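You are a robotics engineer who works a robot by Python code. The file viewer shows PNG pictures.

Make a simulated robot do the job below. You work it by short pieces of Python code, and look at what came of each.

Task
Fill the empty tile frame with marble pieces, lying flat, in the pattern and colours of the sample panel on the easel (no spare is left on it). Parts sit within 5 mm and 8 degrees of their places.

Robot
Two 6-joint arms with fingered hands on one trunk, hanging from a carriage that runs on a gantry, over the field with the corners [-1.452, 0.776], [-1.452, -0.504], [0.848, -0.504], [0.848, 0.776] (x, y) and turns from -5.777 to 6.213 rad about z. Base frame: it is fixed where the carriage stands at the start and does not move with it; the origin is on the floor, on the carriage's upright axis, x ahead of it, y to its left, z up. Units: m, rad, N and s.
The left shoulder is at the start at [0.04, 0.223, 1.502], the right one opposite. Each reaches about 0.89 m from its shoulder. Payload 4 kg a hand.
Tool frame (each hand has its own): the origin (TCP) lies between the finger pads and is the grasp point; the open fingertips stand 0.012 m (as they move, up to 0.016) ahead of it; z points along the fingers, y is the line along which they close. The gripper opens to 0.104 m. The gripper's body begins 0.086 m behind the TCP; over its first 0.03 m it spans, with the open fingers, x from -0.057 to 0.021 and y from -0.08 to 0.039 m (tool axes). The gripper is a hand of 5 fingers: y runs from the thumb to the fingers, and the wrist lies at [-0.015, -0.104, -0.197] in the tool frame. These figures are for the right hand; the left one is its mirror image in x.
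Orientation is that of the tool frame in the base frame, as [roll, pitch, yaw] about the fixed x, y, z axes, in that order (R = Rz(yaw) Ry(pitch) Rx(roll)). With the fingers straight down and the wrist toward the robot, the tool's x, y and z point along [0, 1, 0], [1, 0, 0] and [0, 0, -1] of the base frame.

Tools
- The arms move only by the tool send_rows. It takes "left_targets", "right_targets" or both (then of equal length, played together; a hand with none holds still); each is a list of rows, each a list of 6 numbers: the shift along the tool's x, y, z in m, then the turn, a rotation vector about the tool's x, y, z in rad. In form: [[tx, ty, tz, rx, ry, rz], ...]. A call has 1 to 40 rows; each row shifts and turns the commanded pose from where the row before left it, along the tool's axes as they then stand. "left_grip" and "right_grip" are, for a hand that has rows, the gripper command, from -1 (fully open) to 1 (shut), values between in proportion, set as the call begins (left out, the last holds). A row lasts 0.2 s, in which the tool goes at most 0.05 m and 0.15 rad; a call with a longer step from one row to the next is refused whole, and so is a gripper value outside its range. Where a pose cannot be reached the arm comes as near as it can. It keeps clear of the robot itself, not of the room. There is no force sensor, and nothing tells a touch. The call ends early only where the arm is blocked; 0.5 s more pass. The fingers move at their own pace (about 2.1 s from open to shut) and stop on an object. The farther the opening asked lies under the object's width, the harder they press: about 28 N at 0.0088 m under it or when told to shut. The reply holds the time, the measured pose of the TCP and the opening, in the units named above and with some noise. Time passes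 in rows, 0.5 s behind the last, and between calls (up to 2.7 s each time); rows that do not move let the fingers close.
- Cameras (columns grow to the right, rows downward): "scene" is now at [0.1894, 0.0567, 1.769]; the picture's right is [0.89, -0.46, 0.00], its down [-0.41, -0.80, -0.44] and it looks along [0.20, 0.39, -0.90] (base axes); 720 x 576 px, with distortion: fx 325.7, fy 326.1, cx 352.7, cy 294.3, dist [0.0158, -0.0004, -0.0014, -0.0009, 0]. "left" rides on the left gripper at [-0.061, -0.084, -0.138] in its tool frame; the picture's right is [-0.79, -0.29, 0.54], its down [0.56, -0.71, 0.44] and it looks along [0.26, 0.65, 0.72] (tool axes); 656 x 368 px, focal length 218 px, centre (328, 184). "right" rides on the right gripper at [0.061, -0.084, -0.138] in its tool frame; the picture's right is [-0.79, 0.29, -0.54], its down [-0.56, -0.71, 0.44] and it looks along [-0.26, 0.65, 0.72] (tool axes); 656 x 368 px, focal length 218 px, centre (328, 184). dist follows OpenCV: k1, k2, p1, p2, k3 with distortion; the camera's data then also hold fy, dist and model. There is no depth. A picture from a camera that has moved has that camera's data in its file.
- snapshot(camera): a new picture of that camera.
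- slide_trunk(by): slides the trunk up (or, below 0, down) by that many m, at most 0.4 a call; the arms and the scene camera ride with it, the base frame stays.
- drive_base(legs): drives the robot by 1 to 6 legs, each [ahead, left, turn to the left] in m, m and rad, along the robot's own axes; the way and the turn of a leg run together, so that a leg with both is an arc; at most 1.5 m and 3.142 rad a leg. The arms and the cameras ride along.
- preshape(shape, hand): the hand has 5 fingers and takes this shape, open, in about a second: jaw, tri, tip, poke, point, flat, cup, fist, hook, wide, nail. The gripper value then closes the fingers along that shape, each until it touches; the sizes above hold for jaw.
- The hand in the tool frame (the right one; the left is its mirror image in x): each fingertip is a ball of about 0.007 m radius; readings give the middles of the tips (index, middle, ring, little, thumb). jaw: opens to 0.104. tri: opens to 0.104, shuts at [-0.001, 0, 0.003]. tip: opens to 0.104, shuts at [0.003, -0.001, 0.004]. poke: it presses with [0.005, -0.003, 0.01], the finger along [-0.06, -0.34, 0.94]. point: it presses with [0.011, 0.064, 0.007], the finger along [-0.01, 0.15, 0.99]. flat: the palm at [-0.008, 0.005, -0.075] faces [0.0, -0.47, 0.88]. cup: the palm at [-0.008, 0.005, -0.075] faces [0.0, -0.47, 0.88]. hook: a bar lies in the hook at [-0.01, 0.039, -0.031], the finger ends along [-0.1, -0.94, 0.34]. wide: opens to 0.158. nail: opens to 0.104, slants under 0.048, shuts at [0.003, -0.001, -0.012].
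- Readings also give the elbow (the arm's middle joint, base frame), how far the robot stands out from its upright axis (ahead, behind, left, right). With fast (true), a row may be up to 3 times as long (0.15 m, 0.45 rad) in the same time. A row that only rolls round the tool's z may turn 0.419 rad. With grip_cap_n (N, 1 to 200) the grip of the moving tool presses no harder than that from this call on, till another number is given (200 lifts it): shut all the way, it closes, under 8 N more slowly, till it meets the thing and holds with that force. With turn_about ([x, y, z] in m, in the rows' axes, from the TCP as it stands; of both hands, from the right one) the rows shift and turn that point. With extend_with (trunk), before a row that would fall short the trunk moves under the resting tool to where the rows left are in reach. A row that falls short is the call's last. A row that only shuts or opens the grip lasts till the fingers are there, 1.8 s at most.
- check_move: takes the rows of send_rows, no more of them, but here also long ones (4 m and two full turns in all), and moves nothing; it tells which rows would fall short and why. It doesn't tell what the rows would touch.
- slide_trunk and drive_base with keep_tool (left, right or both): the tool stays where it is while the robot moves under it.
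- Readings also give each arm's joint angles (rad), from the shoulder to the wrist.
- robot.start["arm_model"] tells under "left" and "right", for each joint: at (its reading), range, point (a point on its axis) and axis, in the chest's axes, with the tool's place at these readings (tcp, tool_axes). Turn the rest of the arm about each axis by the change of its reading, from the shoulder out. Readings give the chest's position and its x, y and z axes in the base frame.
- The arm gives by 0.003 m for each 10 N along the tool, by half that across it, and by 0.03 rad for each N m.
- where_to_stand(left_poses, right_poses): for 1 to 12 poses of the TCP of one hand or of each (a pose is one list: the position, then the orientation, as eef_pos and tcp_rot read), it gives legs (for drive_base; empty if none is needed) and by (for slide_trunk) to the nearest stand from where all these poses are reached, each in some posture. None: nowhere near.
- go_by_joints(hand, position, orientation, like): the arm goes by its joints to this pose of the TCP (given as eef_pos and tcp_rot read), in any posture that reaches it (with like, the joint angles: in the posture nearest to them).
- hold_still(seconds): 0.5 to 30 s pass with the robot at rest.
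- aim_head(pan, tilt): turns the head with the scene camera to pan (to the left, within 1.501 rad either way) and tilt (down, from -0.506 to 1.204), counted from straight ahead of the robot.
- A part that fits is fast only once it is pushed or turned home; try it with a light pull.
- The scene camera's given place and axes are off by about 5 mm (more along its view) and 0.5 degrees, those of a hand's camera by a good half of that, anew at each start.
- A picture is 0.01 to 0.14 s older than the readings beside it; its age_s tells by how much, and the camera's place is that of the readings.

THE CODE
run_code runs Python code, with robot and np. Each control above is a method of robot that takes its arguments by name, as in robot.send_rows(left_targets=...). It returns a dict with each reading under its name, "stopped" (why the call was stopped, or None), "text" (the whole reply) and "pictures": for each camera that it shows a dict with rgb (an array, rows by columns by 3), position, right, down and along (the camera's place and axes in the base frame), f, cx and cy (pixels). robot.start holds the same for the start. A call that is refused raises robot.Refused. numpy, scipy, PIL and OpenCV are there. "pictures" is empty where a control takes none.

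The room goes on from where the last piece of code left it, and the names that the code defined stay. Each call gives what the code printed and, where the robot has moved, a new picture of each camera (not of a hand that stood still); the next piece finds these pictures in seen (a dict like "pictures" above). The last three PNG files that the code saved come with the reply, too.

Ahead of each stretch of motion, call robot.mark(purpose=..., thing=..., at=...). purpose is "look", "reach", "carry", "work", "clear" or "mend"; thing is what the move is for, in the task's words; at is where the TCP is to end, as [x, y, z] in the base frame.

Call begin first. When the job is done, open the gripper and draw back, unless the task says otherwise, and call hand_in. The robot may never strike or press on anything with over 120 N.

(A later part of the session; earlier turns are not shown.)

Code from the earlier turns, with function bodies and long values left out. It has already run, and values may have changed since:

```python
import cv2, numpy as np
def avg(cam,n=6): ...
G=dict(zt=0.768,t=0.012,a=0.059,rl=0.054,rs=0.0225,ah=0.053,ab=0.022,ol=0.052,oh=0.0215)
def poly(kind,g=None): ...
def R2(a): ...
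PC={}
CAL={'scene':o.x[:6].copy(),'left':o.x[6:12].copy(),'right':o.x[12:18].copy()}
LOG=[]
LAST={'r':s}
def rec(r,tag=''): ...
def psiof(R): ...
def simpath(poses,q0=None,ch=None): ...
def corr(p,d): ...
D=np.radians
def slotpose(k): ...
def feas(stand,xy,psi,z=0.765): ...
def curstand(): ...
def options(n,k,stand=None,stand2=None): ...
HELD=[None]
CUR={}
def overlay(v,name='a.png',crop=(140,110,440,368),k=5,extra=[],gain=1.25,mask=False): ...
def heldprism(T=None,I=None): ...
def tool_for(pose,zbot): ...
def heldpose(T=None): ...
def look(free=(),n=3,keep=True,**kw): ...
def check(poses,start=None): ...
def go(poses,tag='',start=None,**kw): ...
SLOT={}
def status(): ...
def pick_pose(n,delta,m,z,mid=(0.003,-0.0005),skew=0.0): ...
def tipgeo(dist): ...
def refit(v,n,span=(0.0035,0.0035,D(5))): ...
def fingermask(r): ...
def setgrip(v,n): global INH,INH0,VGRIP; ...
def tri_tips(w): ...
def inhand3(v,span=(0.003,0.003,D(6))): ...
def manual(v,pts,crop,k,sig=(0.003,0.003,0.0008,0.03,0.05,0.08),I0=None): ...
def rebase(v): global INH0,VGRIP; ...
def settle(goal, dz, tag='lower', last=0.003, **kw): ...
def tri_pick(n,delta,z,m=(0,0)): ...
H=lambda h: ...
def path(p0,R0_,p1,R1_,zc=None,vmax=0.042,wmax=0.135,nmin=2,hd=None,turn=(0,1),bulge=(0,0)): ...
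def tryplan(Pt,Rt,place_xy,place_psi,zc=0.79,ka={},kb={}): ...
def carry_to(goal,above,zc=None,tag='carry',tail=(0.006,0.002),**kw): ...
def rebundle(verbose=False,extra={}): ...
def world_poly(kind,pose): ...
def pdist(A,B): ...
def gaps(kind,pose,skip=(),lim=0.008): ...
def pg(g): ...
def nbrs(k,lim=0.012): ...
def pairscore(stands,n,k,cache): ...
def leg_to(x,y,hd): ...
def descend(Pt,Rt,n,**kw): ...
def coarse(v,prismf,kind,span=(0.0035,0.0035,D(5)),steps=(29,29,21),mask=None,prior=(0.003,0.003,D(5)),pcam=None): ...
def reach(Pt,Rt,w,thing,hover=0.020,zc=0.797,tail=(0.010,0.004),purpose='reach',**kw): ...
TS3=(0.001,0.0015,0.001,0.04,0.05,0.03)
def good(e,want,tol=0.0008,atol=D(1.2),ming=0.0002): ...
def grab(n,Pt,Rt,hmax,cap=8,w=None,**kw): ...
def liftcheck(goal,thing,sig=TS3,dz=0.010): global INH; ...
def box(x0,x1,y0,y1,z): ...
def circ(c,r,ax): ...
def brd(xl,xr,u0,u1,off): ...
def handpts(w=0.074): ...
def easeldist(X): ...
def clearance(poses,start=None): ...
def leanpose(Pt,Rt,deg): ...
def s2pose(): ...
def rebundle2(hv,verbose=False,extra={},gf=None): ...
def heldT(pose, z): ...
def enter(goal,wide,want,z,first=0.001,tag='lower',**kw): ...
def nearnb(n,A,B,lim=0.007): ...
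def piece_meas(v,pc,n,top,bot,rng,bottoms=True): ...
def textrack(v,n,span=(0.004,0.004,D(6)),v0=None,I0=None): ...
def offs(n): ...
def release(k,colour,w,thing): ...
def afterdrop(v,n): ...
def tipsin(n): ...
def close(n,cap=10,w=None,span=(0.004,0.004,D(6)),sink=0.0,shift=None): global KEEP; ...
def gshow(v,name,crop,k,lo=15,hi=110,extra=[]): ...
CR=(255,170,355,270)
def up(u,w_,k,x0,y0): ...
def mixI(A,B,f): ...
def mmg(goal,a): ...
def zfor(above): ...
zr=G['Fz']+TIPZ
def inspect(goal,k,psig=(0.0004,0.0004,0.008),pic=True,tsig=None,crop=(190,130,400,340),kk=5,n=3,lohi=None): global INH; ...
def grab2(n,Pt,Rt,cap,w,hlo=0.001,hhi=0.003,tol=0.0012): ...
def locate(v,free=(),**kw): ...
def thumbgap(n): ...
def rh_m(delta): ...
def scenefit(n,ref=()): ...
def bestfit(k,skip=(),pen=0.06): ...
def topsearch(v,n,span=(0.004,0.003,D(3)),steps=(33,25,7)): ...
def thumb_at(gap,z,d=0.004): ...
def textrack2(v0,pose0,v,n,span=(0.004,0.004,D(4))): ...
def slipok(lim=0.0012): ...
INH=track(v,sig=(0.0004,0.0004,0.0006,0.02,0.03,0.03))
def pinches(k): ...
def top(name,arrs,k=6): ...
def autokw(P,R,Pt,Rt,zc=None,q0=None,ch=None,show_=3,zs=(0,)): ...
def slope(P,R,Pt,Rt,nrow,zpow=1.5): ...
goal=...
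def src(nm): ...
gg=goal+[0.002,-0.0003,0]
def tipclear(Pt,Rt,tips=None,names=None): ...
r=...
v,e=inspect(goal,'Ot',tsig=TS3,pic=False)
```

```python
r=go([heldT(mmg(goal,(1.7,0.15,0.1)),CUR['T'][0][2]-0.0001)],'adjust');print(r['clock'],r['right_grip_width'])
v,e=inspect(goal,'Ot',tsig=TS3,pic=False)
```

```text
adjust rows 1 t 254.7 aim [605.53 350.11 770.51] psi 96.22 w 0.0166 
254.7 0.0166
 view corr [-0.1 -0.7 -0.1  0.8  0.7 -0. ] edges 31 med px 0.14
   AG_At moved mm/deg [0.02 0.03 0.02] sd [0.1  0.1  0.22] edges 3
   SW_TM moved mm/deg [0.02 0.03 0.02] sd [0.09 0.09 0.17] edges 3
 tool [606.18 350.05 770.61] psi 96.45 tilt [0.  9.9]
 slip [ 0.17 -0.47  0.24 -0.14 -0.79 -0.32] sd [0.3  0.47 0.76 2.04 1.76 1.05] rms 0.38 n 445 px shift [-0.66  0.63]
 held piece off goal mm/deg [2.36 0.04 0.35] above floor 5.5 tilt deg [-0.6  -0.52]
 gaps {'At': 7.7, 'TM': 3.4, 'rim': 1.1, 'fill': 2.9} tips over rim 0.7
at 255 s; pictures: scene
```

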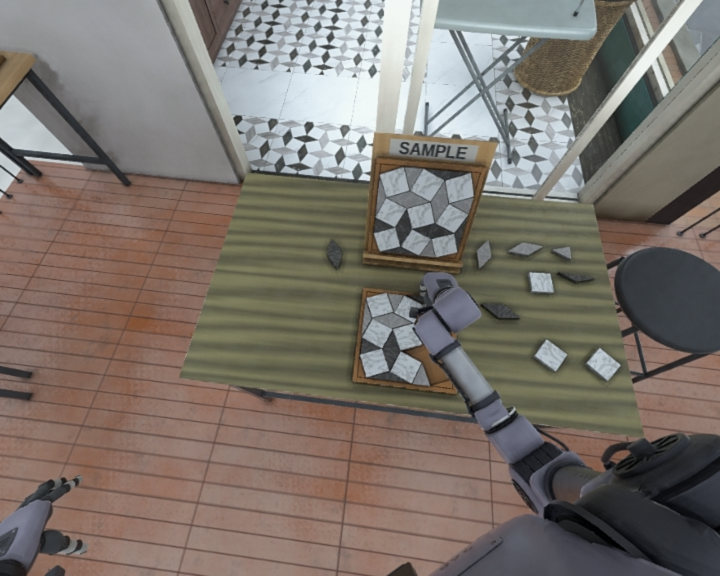

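```python
v=release('Ot','D',0.029,'dark marble triangle')
overlay(v,crop=CR,k=10,gain=2.2)
```

```text
open 256.2 0.0293 [[0.0079, 0.0229, 0.0042], [-0.01, 0.0208, 0.0046], [0.0005, -0.0219, 0.0026]]
 view corr [-0.1 -0.6 -0.2  0.8  0.8 -0.1] edges 33 med px 0.14
 tool [606.23 349.85 770.56] psi 96.45 tilt [0.3 9.5]
  veining OD_Ot [-2.01 -1.33  1.02] rms 0.35 n 309
  by veining [ 0.34 -1.29  1.37]
 view corr [-0.1 -0.6 -0.3  0.9  1.  -0. ] edges 35 med px 0.13
   OD_Ot moved mm/deg [ 0.06  0.23 -0.01] sd [0.36 0.18 0.34] edges 2
   SW_TM moved mm/deg [-0.02 -0.05 -0.01] sd [0.08 0.08 0.16] edges 4
   SW_C [ 0.27 -0.14  0.02]
   AG_Ab [ 1.95 -1.3  -0.16]
   SW_BM [ 0.75 -1.17 -0.31]
   AG_At [ 0.93 -1.28 -0.15]
   AD_Al [ 1.17 -0.7   1.15]
   SW_TM [ 0.54 -1.65 -0.89]
   SW_ML [ 0.13 -0.92 -0.02]
   OD_Ob [ 0.4  -0.33 -0.17]
   OG_Ol [-1.52 -0.67  0.07]
   SW_TL [-0.97  0.76  0.14]
   RG_Rtl [-3.69 -0.74 -0.16]
   SW_BL [-0.19  0.41 -0.09]
   RD_Rbl [ 0.84 -0.92 -1.41]
   OD_Ot [ 0.41 -1.06  1.36]
 gaps {'At': 5.7, 'TM': 0.8, 'rim': 1.3, 'fill': 5.0}
at 256 s; pictures: scene, right, a.png
```

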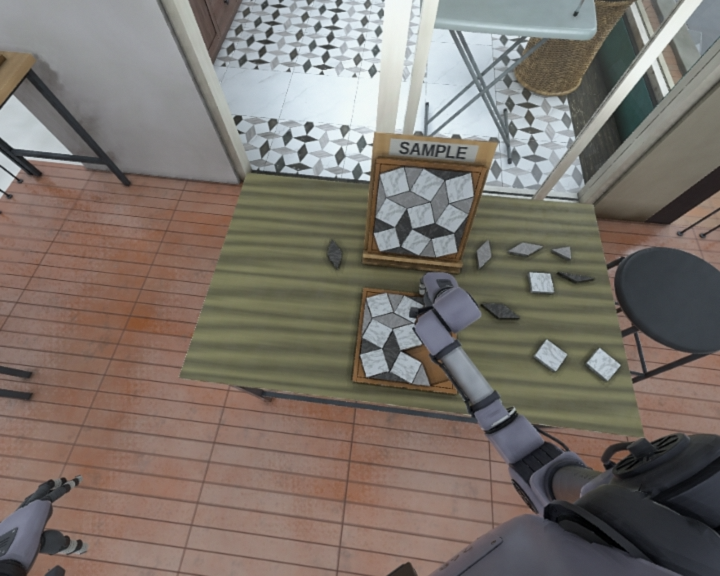

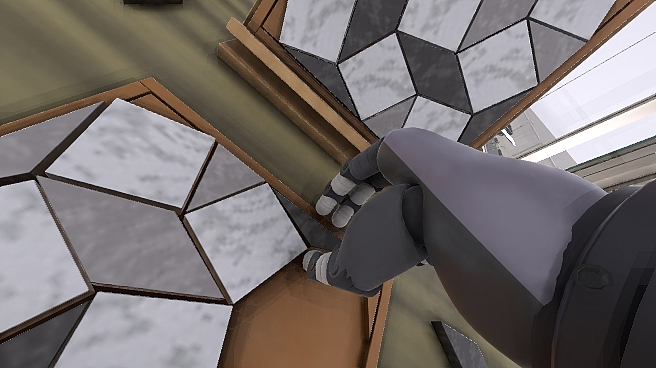

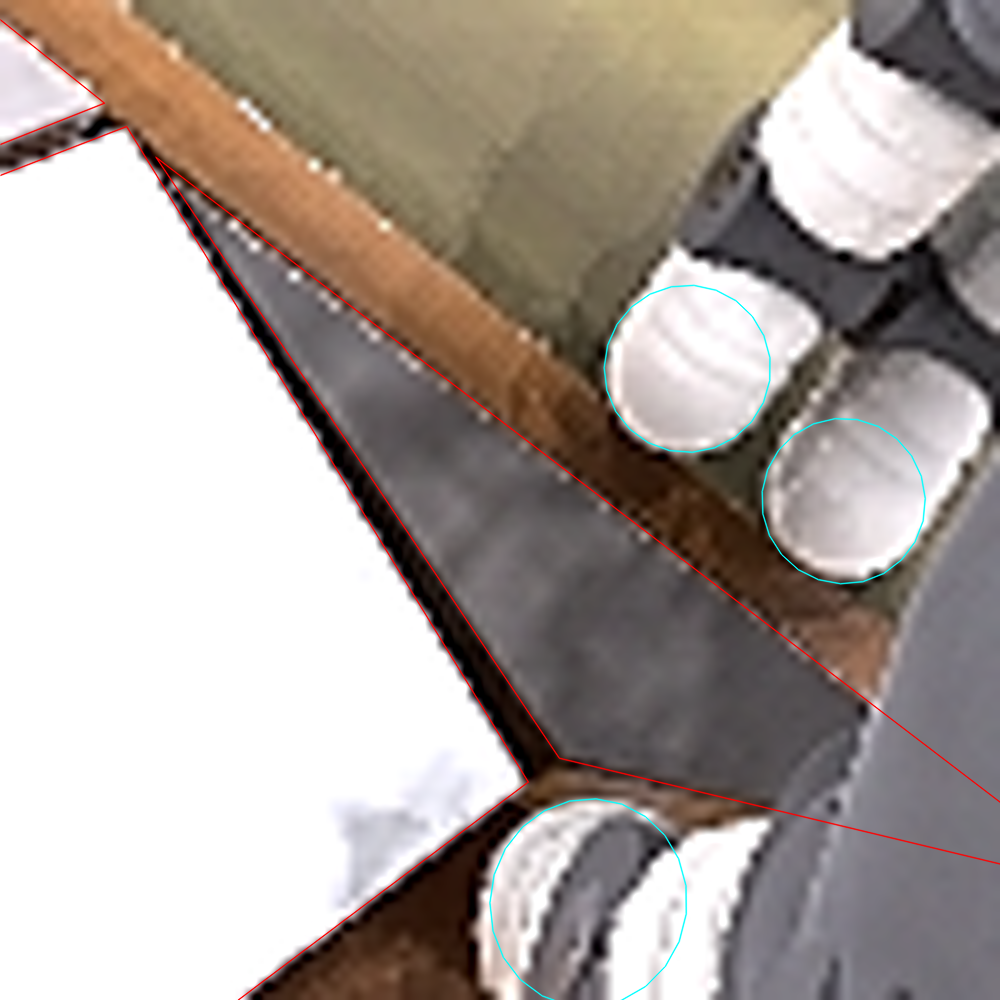

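```python
bestfit('TR');bestfit('Ar');bestfit('MR')
print(options('AG3','Ar'))
n='AG3';Pt,Rt=tri_pick(n,238,H(0.002),(-0.0036,-0.001));P,R=CUR['T']
print(Pt,np.degrees(psiof(Rt)))
kw,qe=autokw(P,R,Pt+[0,0,0.03],Rt,zc=0.797,show_=5)
ps=avg('scene',3);pc=corr(ps,CAL['scene'])
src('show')
```

```text
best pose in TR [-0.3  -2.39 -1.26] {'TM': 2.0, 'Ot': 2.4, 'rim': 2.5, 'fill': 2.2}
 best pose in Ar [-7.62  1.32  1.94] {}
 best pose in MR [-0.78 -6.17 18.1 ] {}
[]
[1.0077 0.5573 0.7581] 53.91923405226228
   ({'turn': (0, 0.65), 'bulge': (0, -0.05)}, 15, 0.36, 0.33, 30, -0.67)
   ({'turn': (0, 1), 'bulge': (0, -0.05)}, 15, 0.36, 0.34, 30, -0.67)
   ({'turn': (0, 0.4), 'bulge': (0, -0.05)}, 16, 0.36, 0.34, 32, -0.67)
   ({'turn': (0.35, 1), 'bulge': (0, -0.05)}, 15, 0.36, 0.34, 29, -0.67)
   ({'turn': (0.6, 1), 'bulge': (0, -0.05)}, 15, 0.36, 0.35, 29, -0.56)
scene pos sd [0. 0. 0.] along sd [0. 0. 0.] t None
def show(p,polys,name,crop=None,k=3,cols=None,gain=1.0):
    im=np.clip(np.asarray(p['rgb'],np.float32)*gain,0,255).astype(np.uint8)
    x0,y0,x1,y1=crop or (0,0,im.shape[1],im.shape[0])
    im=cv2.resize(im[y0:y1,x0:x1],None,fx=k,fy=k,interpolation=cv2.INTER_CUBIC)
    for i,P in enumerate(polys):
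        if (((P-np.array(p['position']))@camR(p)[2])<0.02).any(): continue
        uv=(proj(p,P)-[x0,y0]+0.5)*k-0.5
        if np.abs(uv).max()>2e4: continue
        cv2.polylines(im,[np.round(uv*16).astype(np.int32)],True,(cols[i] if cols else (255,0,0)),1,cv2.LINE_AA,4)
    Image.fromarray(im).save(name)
at 256 s; pictures: none, as the robot has not moved
```

```python
r=reach(Pt,Rt,0.043,'grey marble triangle',turn=(0,1),bulge=(0,-0.05));print(r['clock'],r['stopped'],r['right_grip_width'])
v=look([n],rngs=(5,2.5,1.2));overlay(v,gain=1.5)
print(PC[n],tipsin(n))
```

```text
sim margin 0.36 q5 [-1.12 -0.62] max step 0.34
reach rows 17 t 260.1 aim [1007.72  557.35  778.13] psi 53.92 w 0.0424 
260.1 None 0.0424
 view corr [-0.7 -0.9  0.6  2.  -0.9 -0.5] edges 9 med px 0.12
   AG3 moved mm/deg [-0.64  0.58  0.22] sd [0.41 0.23 0.32] edges 3
 tool [1007.76  555.05  778.97] psi 53.57 tilt [-2.1  2.3]
[1.0034 0.5567 3.0742] [[-13.3 -27.3  30.5]
 [-29.  -18.1  31. ]
 [ 10.8  25.8  31.3]]
at 260 s; pictures: scene, right, a.png
```

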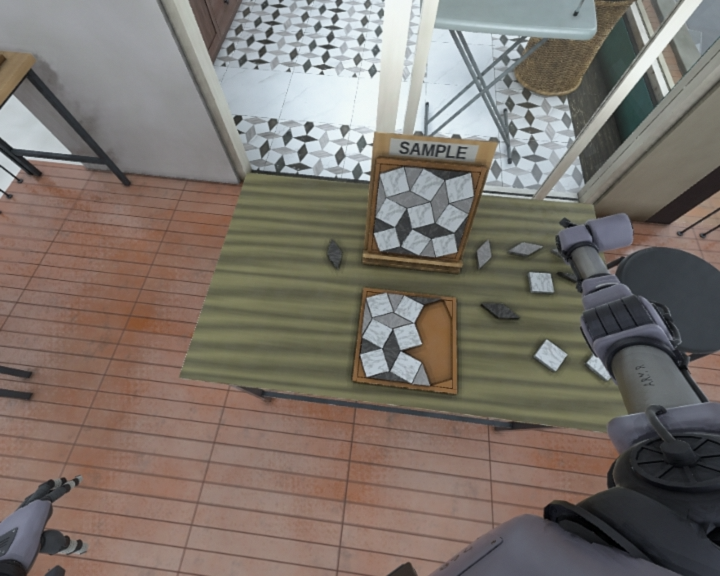

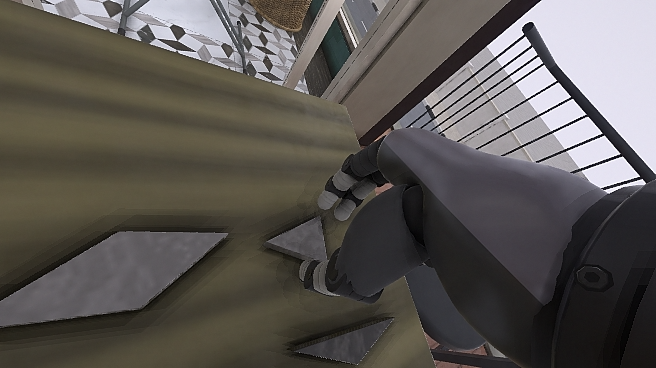

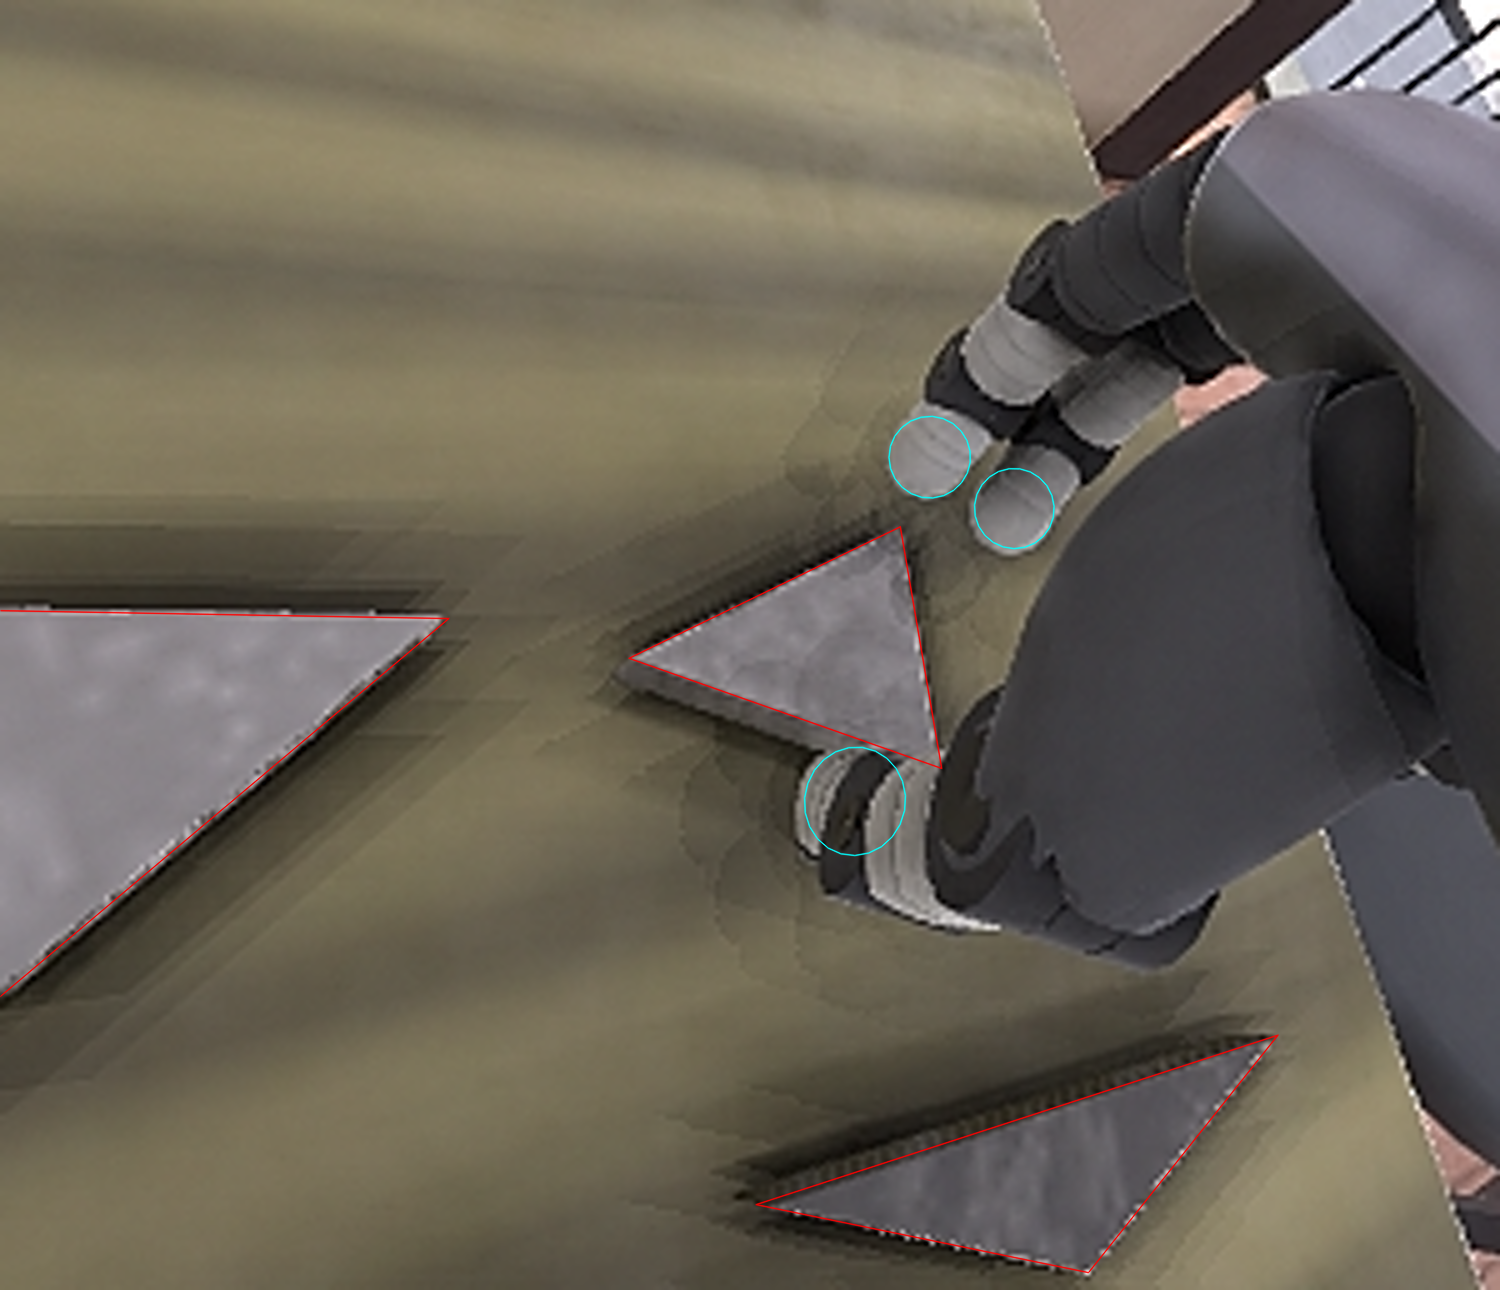

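```python
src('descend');print(poly('A')*1000)
Pt,Rt=tri_pick(n,238,H(0.002),(-0.0036,-0.001))
v=descend(Pt,Rt,n);P,R=CUR['T'];print(tipsin(n).tolist(),'d',R.T@(Pt-P)*1000,'h',(P[2]-H(0))*1000)
overlay(v,crop=CR,k=10,gain=1.5)
```

```text
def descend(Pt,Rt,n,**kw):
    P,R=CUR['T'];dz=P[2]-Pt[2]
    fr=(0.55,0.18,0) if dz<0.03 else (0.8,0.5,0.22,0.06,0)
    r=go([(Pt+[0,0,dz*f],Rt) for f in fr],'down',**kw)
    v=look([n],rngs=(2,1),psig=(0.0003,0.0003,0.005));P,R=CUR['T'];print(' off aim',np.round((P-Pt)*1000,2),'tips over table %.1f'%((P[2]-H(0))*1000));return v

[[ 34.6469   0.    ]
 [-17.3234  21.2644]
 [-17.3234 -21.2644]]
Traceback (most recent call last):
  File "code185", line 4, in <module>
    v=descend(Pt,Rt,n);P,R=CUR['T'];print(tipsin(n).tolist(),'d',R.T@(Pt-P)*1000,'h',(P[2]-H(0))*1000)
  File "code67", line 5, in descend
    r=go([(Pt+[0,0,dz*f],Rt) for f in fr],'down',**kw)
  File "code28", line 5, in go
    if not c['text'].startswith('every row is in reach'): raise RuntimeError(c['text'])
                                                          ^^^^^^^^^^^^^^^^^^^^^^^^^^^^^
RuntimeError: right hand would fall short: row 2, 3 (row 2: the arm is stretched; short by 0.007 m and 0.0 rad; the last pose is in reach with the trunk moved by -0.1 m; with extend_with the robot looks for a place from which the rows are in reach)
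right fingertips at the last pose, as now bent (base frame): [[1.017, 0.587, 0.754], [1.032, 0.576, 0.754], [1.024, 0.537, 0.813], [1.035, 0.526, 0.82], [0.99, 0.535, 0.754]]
at 260 s; pictures: scene
```

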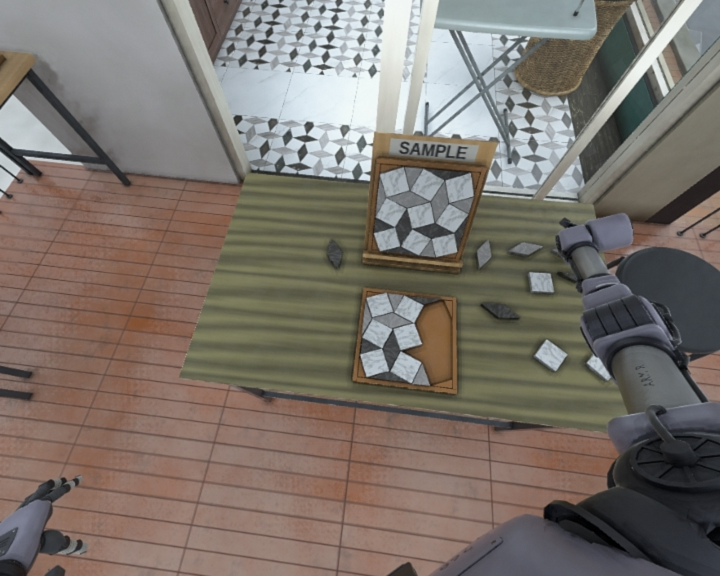

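```python
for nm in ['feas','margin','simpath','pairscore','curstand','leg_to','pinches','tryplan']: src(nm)
print(LAST['r']['right_joint angles']);print([ (j['range']) for j in robot.start['arm_model']['right']['joints']] if 'joints' in robot.start['arm_model']['right'] else robot.start['arm_model']['right'])
P,R=CUR['T']
for dz in (0.004,0.008,0.010,0.012,0.014,0.02):
    ps_=[(P-[0,0,dz],R)];Q,E=simpath(ps_);print(dz,np.round(Q[-1],2),E, check(ps_)['text'][:140])
```

```text
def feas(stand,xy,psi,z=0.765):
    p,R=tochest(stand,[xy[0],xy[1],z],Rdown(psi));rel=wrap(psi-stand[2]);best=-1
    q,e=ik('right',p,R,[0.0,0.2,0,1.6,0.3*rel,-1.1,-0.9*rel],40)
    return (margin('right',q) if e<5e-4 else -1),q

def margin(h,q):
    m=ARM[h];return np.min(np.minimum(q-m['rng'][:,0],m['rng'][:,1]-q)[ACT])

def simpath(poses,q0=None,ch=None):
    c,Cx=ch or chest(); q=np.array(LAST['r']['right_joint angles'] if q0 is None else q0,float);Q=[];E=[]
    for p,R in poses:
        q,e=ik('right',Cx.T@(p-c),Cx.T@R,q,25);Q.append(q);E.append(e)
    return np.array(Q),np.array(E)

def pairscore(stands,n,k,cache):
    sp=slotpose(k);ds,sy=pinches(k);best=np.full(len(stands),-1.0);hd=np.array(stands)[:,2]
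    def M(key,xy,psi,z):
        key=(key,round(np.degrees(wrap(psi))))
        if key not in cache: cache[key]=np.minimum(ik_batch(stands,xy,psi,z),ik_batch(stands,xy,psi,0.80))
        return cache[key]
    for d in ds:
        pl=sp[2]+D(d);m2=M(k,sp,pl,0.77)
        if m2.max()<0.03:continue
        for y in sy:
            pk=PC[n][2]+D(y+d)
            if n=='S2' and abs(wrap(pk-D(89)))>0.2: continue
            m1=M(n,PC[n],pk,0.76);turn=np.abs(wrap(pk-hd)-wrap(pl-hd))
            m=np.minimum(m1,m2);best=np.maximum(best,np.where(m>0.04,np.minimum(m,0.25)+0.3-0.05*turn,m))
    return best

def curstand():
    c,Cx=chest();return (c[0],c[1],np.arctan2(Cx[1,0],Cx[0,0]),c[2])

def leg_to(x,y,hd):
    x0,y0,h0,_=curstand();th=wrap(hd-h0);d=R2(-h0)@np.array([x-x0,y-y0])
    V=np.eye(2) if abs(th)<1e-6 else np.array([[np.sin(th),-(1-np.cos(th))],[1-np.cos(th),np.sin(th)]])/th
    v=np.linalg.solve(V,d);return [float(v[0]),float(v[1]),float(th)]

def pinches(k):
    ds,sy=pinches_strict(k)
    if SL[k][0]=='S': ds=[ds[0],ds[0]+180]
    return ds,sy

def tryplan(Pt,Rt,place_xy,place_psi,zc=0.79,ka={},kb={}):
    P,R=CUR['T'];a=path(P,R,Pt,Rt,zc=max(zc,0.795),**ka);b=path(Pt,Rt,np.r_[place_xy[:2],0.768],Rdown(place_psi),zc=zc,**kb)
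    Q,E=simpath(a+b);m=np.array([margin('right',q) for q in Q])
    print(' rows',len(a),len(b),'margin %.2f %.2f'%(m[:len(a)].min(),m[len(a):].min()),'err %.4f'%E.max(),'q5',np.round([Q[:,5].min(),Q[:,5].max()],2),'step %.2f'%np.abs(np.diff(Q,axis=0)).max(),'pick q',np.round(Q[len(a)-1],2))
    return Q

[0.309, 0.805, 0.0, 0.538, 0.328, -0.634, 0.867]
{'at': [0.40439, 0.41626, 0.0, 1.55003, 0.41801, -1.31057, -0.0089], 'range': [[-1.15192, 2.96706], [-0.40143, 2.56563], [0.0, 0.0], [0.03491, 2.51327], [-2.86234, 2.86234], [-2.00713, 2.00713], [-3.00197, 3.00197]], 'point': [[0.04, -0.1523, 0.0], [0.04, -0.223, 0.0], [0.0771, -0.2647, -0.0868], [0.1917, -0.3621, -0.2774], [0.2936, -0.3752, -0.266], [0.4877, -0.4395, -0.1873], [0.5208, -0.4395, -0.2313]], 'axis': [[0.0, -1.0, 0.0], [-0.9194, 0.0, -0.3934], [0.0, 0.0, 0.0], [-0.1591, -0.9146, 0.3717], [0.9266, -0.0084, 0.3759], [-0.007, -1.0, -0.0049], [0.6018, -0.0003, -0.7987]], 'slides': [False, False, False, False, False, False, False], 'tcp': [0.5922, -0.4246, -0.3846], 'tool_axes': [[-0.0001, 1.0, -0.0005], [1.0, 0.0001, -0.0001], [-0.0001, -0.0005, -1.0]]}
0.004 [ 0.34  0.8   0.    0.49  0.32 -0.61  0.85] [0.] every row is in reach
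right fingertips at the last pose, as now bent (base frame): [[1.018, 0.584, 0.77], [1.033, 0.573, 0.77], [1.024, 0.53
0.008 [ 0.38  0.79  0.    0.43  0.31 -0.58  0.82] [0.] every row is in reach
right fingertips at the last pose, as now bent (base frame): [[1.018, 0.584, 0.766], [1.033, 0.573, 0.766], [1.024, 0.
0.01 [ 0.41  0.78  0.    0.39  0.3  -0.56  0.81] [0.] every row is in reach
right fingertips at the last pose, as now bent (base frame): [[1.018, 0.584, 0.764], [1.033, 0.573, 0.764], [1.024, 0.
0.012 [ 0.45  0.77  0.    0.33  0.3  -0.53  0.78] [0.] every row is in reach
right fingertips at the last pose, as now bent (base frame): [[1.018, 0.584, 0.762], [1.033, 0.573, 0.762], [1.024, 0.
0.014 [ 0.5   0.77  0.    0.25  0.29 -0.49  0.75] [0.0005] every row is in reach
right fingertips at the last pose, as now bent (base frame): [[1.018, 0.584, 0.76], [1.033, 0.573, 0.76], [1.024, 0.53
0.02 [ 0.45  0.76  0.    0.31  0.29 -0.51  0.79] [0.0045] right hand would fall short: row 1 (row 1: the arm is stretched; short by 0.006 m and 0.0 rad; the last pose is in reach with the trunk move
at 260 s; pictures: scene
```

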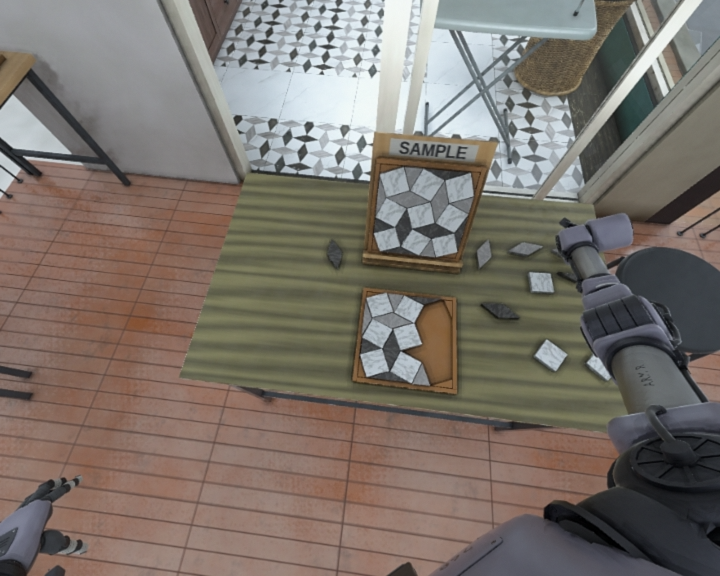

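```python
st0=curstand();print(st0)
jobs=[('pAG3',PC['AG3'],54,0.7565),('Ar',slotpose('Ar'),58,0.77),('pS5',PC['S5'],93,0.757),('MR',slotpose('MR'),157,0.77),('pOD3',PC['OD3'],90,0.757),('Or',slotpose('Or'),6,0.77),('pS7',PC['S7'],228,0.757),('TR',slotpose('TR'),202,0.77),('pS6a',PC['S6'],54,0.757),('pS6b',PC['S6'],234,0.757),('BR',slotpose('BR'),112,0.77),('pRG2',PC['RG2'],142,0.757),('pRG3',PC['RG3'],83,0.757),('Rtr',slotpose('Rtr'),157,0.775),('pRD3',PC['RD3'],96,0.757),('Rbr',slotpose('Rbr'),112,0.775)]
def tab(st):
    out=[]
    for nm,xy,ps,z in jobs:
        a,q=feas(st,xy,D(ps),z);b,q2=feas(st,xy,D(ps),0.80);out.append('%5.2f'%min(a,b) + ('s' if q[3]<0.6 else ' '))
    return ''.join(out)
print(' '*22+''.join('%6s'%j[0] for j in jobs))
for dx,dy,dh,dz in [(0,0,0,0),(0,0,0,-0.015),(0,0,0,-0.025),(0,0,0,0.015),(0,0,0,0.03),(0.02,0.02,0,0),(0.03,0,0,0),(0,0.03,0,0),(-0.02,0.03,0,0),(-0.02,0.05,0,0.02),(0,0.04,0,0.015),(0,0,-5,0),(0,0,5,0),(0,0.03,-5,0),(0,0.03,-10,0)]:
    print('%5.2f %5.2f %3d %6.3f'%(dx,dy,dh,dz),tab((st0[0]+dx,st0[1]+dy,st0[2]+D(dh),st0[3]+dz)))
```

```text
(np.float64(0.5512), np.float64(-0.2054), np.float64(2.200217521230735), np.float64(1.3101))
                        pAG3    Ar   pS5    MR  pOD3    Or   pS7    TR  pS6a  pS6b    BR  pRG2  pRG3   Rtr  pRD3   Rbr
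 0.00  0.00   0  0.000 -1.00s 0.23  0.47  0.37  0.63  0.07  0.28  0.62 -1.00  0.28  0.16  0.88  0.84  0.46  0.34  0.12 
 0.00  0.00   0 -0.015  0.41s 0.23  0.36  0.33  0.52  0.06  0.26  0.62 -1.00 -1.00  0.16  0.97  0.92  0.42  0.24  0.11 
 0.00  0.00   0 -0.025  0.54s 0.23  0.24  0.30  0.44  0.03  0.17  0.62 -1.00 -1.00  0.15  1.00  0.97  0.39 -1.00  0.11 
 0.00  0.00   0  0.015 -1.00s 0.23  0.55  0.41  0.72  0.07  0.23  0.62 -1.00  0.40  0.16  0.78  0.75  0.51  0.41  0.12 
 0.00  0.00   0  0.030 -1.00s 0.23  0.62  0.46  0.71  0.08  0.11s 0.62  0.05  0.50  0.16  0.64  0.63  0.56  0.46  0.13 
 0.02  0.02   0  0.000  0.66  0.12  0.39  0.33  0.46 -1.00  0.16  0.61 -1.00  0.11 -1.00  0.94  0.93  0.43  0.36 -1.00 
 0.03  0.00   0  0.000  0.44s 0.14  0.53  0.37  0.61 -1.00  0.29  0.56 -1.00  0.32  0.02  0.90  0.90  0.48  0.47  0.00 
 0.00  0.03   0  0.000  0.68  0.16  0.27  0.31  0.39 -1.00  0.16  0.67 -1.00 -1.00  0.05  0.99  0.97  0.40  0.24  0.02 
-0.02  0.03   0  0.000  0.58  0.23  0.24  0.32  0.40  0.05  0.20  0.68 -1.00 -1.00  0.15  1.02  0.99  0.39  0.12  0.10 
-0.02  0.05   0  0.020  0.62  0.18  0.29  0.34  0.41  0.01  0.20  0.67 -1.00  0.08  0.09  1.00  0.93  0.41  0.20  0.05 
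 0.00  0.04   0  0.015  0.66  0.14  0.33  0.34  0.43 -1.00  0.22  0.68 -1.00  0.11  0.03  0.97  0.95  0.42  0.28 -1.00 
 0.00  0.00  -5  0.000 -1.00s 0.13  0.75  0.40  0.88 -1.00  0.33  0.45  0.04  0.49  0.08  0.76  0.74  0.51  0.58  0.03 
 0.00  0.00   5  0.000  0.30s 0.32 -1.00  0.36  0.48  0.03  0.18  0.74 -1.00 -1.00  0.23  0.96  0.91  0.43 -1.00  0.21 
 0.00  0.03  -5  0.000  0.57  0.07  0.58  0.33  0.68 -1.00  0.37  0.49 -1.00  0.39 -1.00  0.87  0.87  0.44  0.47 -1.00 
 0.00  0.03 -10  0.000  0.36s-1.00  0.84  0.37  0.95 -1.00  0.40  0.35  0.20  0.42 -1.00  0.75  0.76  0.37  0.59 -1.00
at 260 s; pictures: none, as the robot has not moved
```

```python
P,R=CUR['T']
r=go([(np.r_[Pt[:2],P[2]-0.002],Rt)],'centre')
r=rec(robot.slide_trunk(by=-0.016),'trunk');print(r['clock'],r['stopped'],r['right_eef_pos'] if 'right_eef_pos' in r else r['text'][:400],curstand())
v=look([n],rngs=(2.5,1.2));P,R=CUR['T'];print(tipsin(n).tolist(),'d',R.T@(Pt-P)*1000,'h',(P[2]-H(0))*1000)
overlay(v,crop=CR,k=10,gain=1.5)
```

```text
centre rows 1 t 260.8 aim [1007.08  557.94  776.97] psi 54.14 w 0.0424 
261.7 None [1.0078, 0.5576, 0.7608] (np.float64(0.5507), np.float64(-0.2053), np.float64(2.200217521230735), np.float64(1.2964))
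 view corr [-0.3 -0.5 -0.3  1.   0.   0. ] edges 8 med px 0.13
   AG3 moved mm/deg [-0.24 -0.02  0.12] sd [0.47 0.28 0.32] edges 3
 tool [1006.83  558.38  761.32] psi 54.12 tilt [1.  4.7]
[[-12.2, -30.6, 12.9], [-27.9, -21.6, 13.5], [11.5, 22.6, 13.5]] d [-0.4648 -0.228   3.1881] h 5.189942451117036
at 262 s; pictures: scene, right, left, a.png
```

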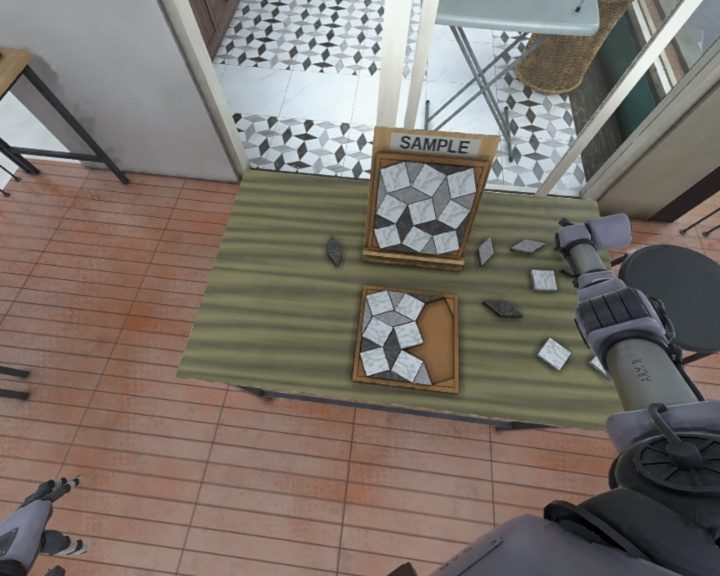

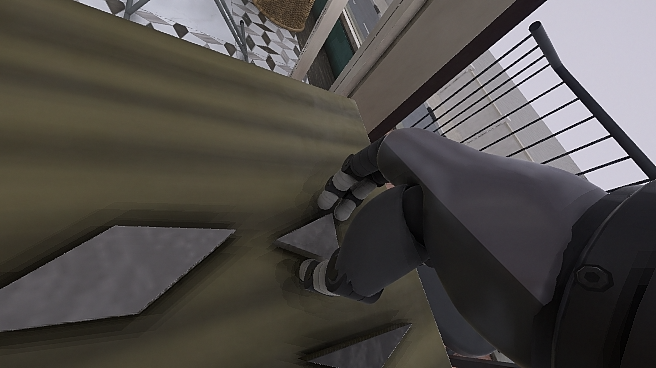

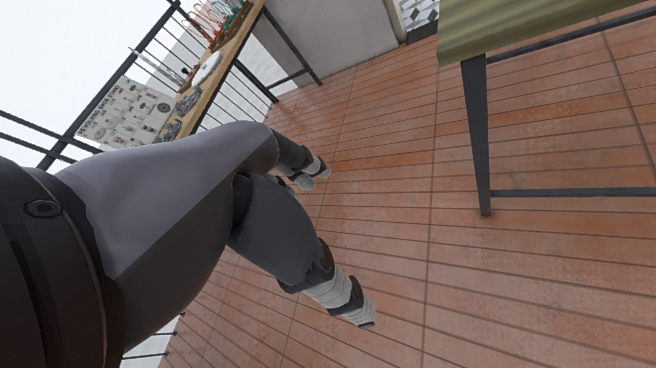

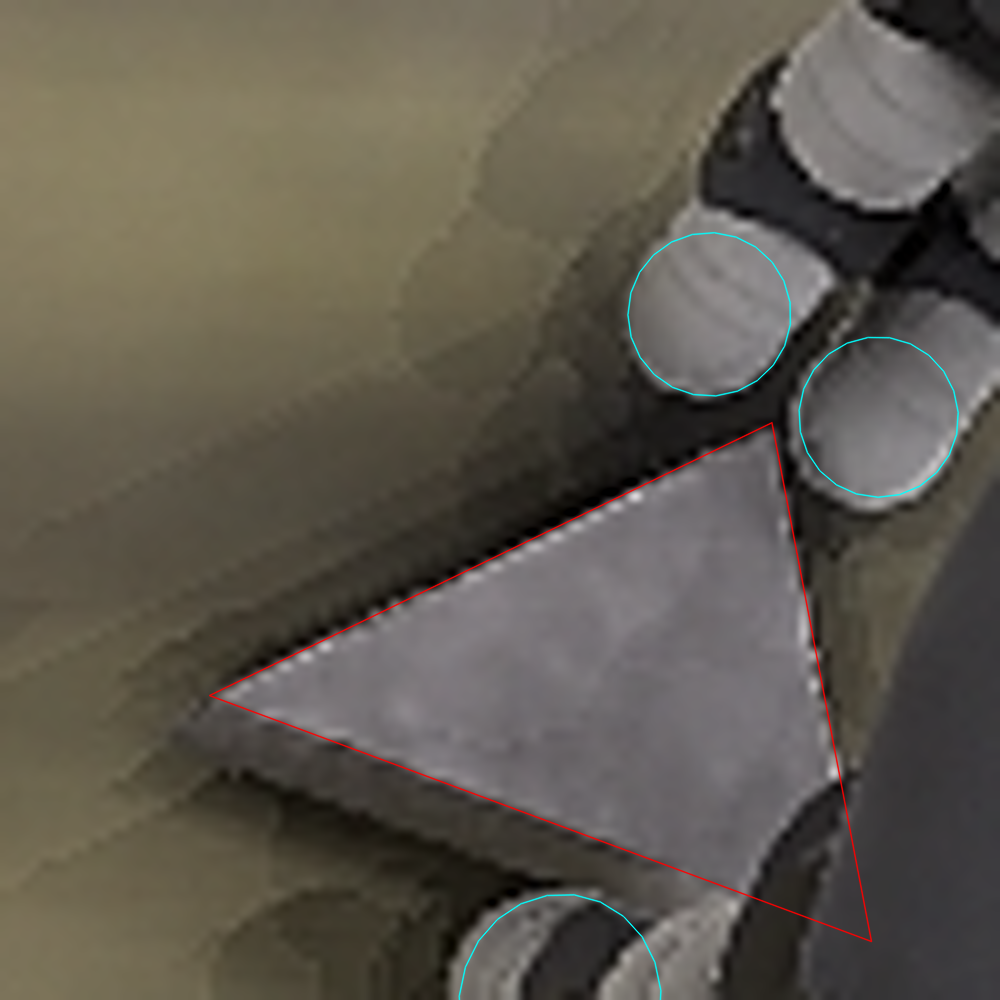

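```python
Pt,Rt=tri_pick(n,238,H(0.0019),(-0.0036,-0.001))
r=go([(Pt,Rt)],'down');v=look([n],rngs=(2,1),psig=(0.0003,0.0003,0.005));P,R=CUR['T'];d=R.T@(Pt-P);h=P[2]-H(0);print(tipsin(n).tolist(),'d',d*1000,'h',h*1000)
if np.abs(d[:2]).max()<0.0016 and 0.0008<h<0.0034:
    sh=np.array([0,0,d[2] if h>0.0026 else 0])
    v=close(n,cap=8,w=0.028,shift=sh if sh.any() else None);print(INH['p']*1000)
overlay(v,crop=CR,k=10,gain=1.5,extra=heldprism() if HELD[0] else [])
```

```text
down rows 1 t 262.3 aim [1006.84  557.93  758.03] psi 54.26 w 0.0424 
 view corr [-0.5  0.2  0.5  1.2 -0.4 -1.1] edges 9 med px 0.16
   AG3 moved mm/deg [ 0.1   0.08 -0.05] sd [0.24 0.18 0.21] edges 3
 tool [1006.27  557.06  758.24] psi 54.58 tilt [-0.7 -6.4]
[[-11.4, -29.2, 9.5], [-27.2, -20.3, 10.2], [11.9, 24.2, 10.7]] d [0.041  1.0433 0.2045] h 2.11040956921027
close 263.8 0.0293 [[0.0074, 0.0213, 0.0042], [-0.0103, 0.0214, 0.0034], [0.0003, -0.0218, 0.0032]]
 view corr [-0.3  0.2  0.9  1.  -0.6 -1.1] edges 7 med px 0.35
 tool [1006.7   557.72  758.22] psi 54.61 tilt [-0.7 -5.8]
  coarse AG3 [-0.29  0.57 -0.6 ] score 6.6 3
 view corr [-0.3  0.2  0.9  1.  -0.6 -1.1] edges 9 med px 0.26
   AG3 moved mm/deg [ 0.03 -0.03  0.08] sd [0.38 0.24 0.44] edges 2
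 in hand [ 2.71 -2.47  1.78] yaw -31.07
 pushed by [-0.25  0.54 -0.52] tips [[-8.3, -22.8, 9.4], [-23.5, -13.7, 10.3], [7.9, 17.8, 10.7]]
[ 2.7126 -2.4652  1.7798]
at 264 s; pictures: scene, right, a.png
```

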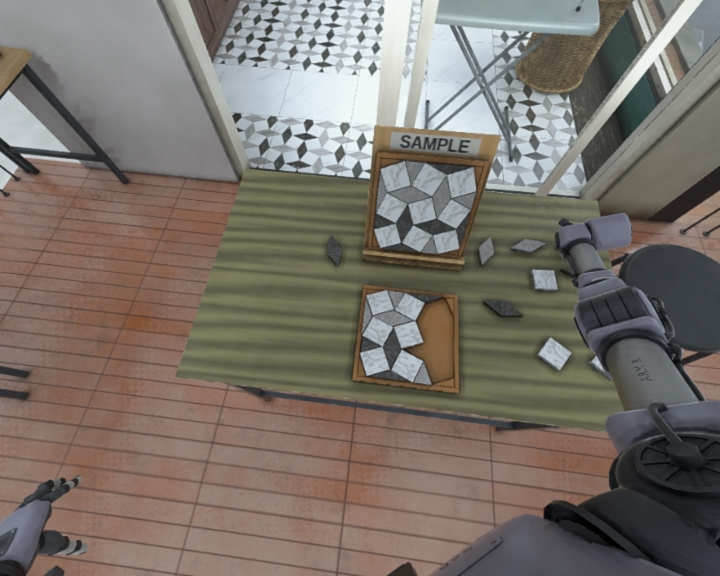

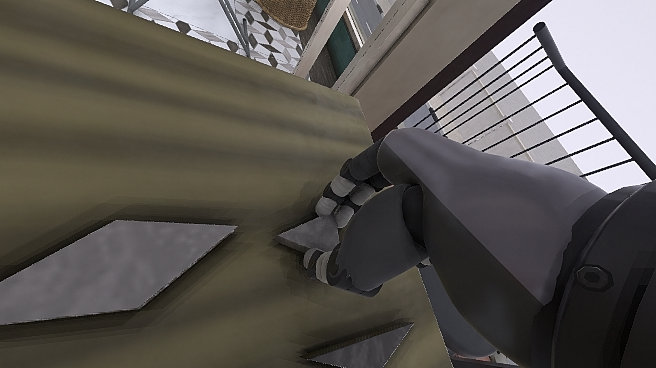

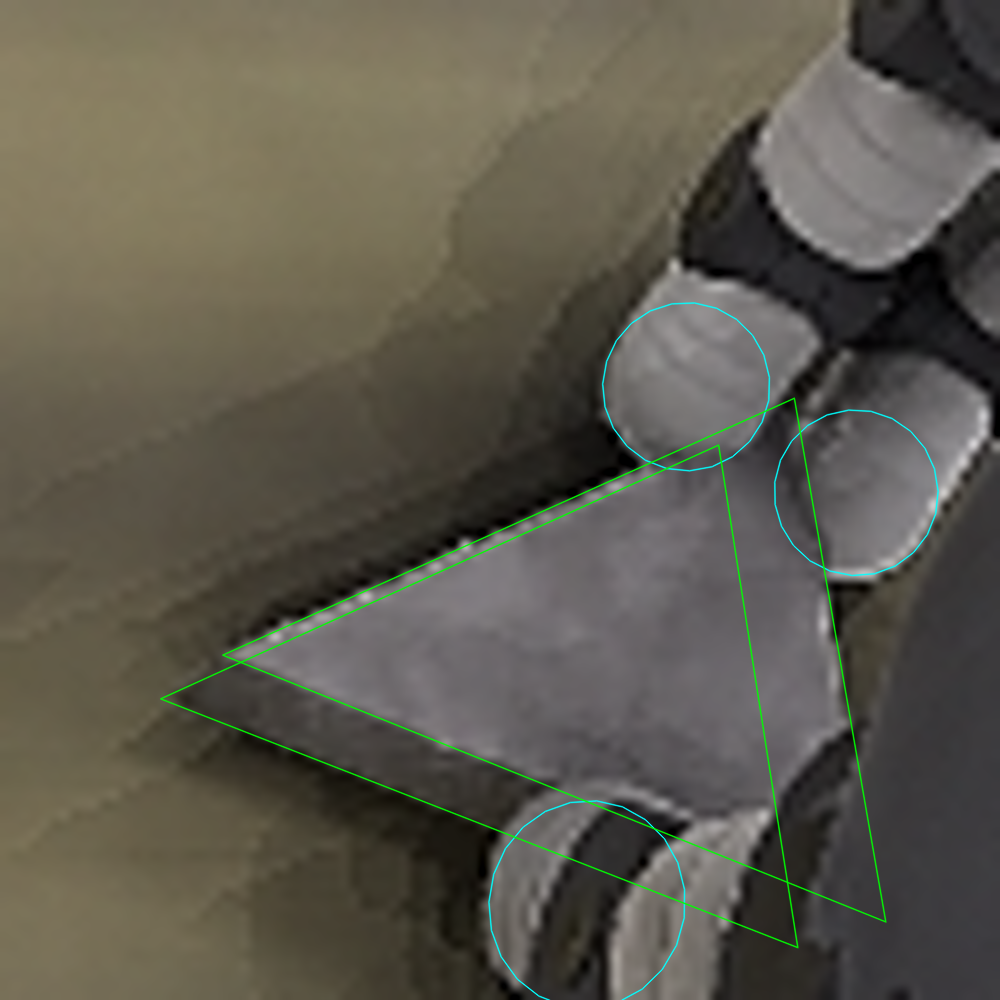

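```python
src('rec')
try:
    for t,r_ in LOG:
        if t.startswith('close') or t.startswith('tight') or t.startswith('lift'):
            if 0.025<r_['right_grip_width']<0.034: print(t,r_['clock'],r_['right_grip_width'],np.array(r_['right_fingertips'])[[0,1,4]].tolist())
except Exception as e: print(e)
```

```text
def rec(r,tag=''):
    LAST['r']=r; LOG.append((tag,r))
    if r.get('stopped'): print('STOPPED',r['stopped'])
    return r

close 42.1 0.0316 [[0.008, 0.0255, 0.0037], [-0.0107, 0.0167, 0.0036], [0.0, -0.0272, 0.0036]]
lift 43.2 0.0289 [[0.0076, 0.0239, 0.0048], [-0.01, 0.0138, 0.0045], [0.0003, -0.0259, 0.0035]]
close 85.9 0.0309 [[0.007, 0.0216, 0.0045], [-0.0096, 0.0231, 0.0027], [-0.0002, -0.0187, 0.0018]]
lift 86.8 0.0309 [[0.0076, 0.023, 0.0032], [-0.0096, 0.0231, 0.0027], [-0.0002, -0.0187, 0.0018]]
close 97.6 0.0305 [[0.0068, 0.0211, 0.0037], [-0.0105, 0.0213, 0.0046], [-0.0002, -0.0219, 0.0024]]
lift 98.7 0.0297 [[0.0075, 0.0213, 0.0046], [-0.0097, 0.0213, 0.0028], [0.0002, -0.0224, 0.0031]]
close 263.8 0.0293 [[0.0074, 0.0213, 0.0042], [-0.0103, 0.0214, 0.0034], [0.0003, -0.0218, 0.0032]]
at 264 s; pictures: none, as the robot has not moved
```

```python
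goal=slotpose('Ar');print(goal,np.degrees(psiof(tool_for(goal,0.76)[1])))
v=liftcheck(goal,'grey marble triangle',sig=TS3);print(slipok(),INH['p']*1000,LAST['r']['right_grip_width'])
overlay(v,crop=CR,k=10,gain=1.5,extra=heldprism())
```

```text
[0.6618 0.2817 3.1415] 58.920741372651655
lift rows 2 t 264.7 aim [1006.67  557.73  768.23] psi 54.61 w 0.0282 
[[0.0074, 0.0213, 0.0042], [-0.0109, 0.0211, 0.0039], [-0.0003, -0.0226, 0.0038]]
 view corr [-0.4 -0.2  1.   1.2 -0.6 -0.6] edges 6 med px 0.26
 tool [1007.93  558.79  767.65] psi 54.62 tilt [ 2.1 -3.4]
 slip [-0.02 -0.95 -0.1  -0.36  1.13 -0.69] sd [0.3  0.43 0.75 0.87 1.14 0.37] rms 0.25 n 880 px shift [-0.3   1.07]
True [ 2.6932 -3.4104  1.6771] 0.0282
at 265 s; pictures: scene, right, a.png
```

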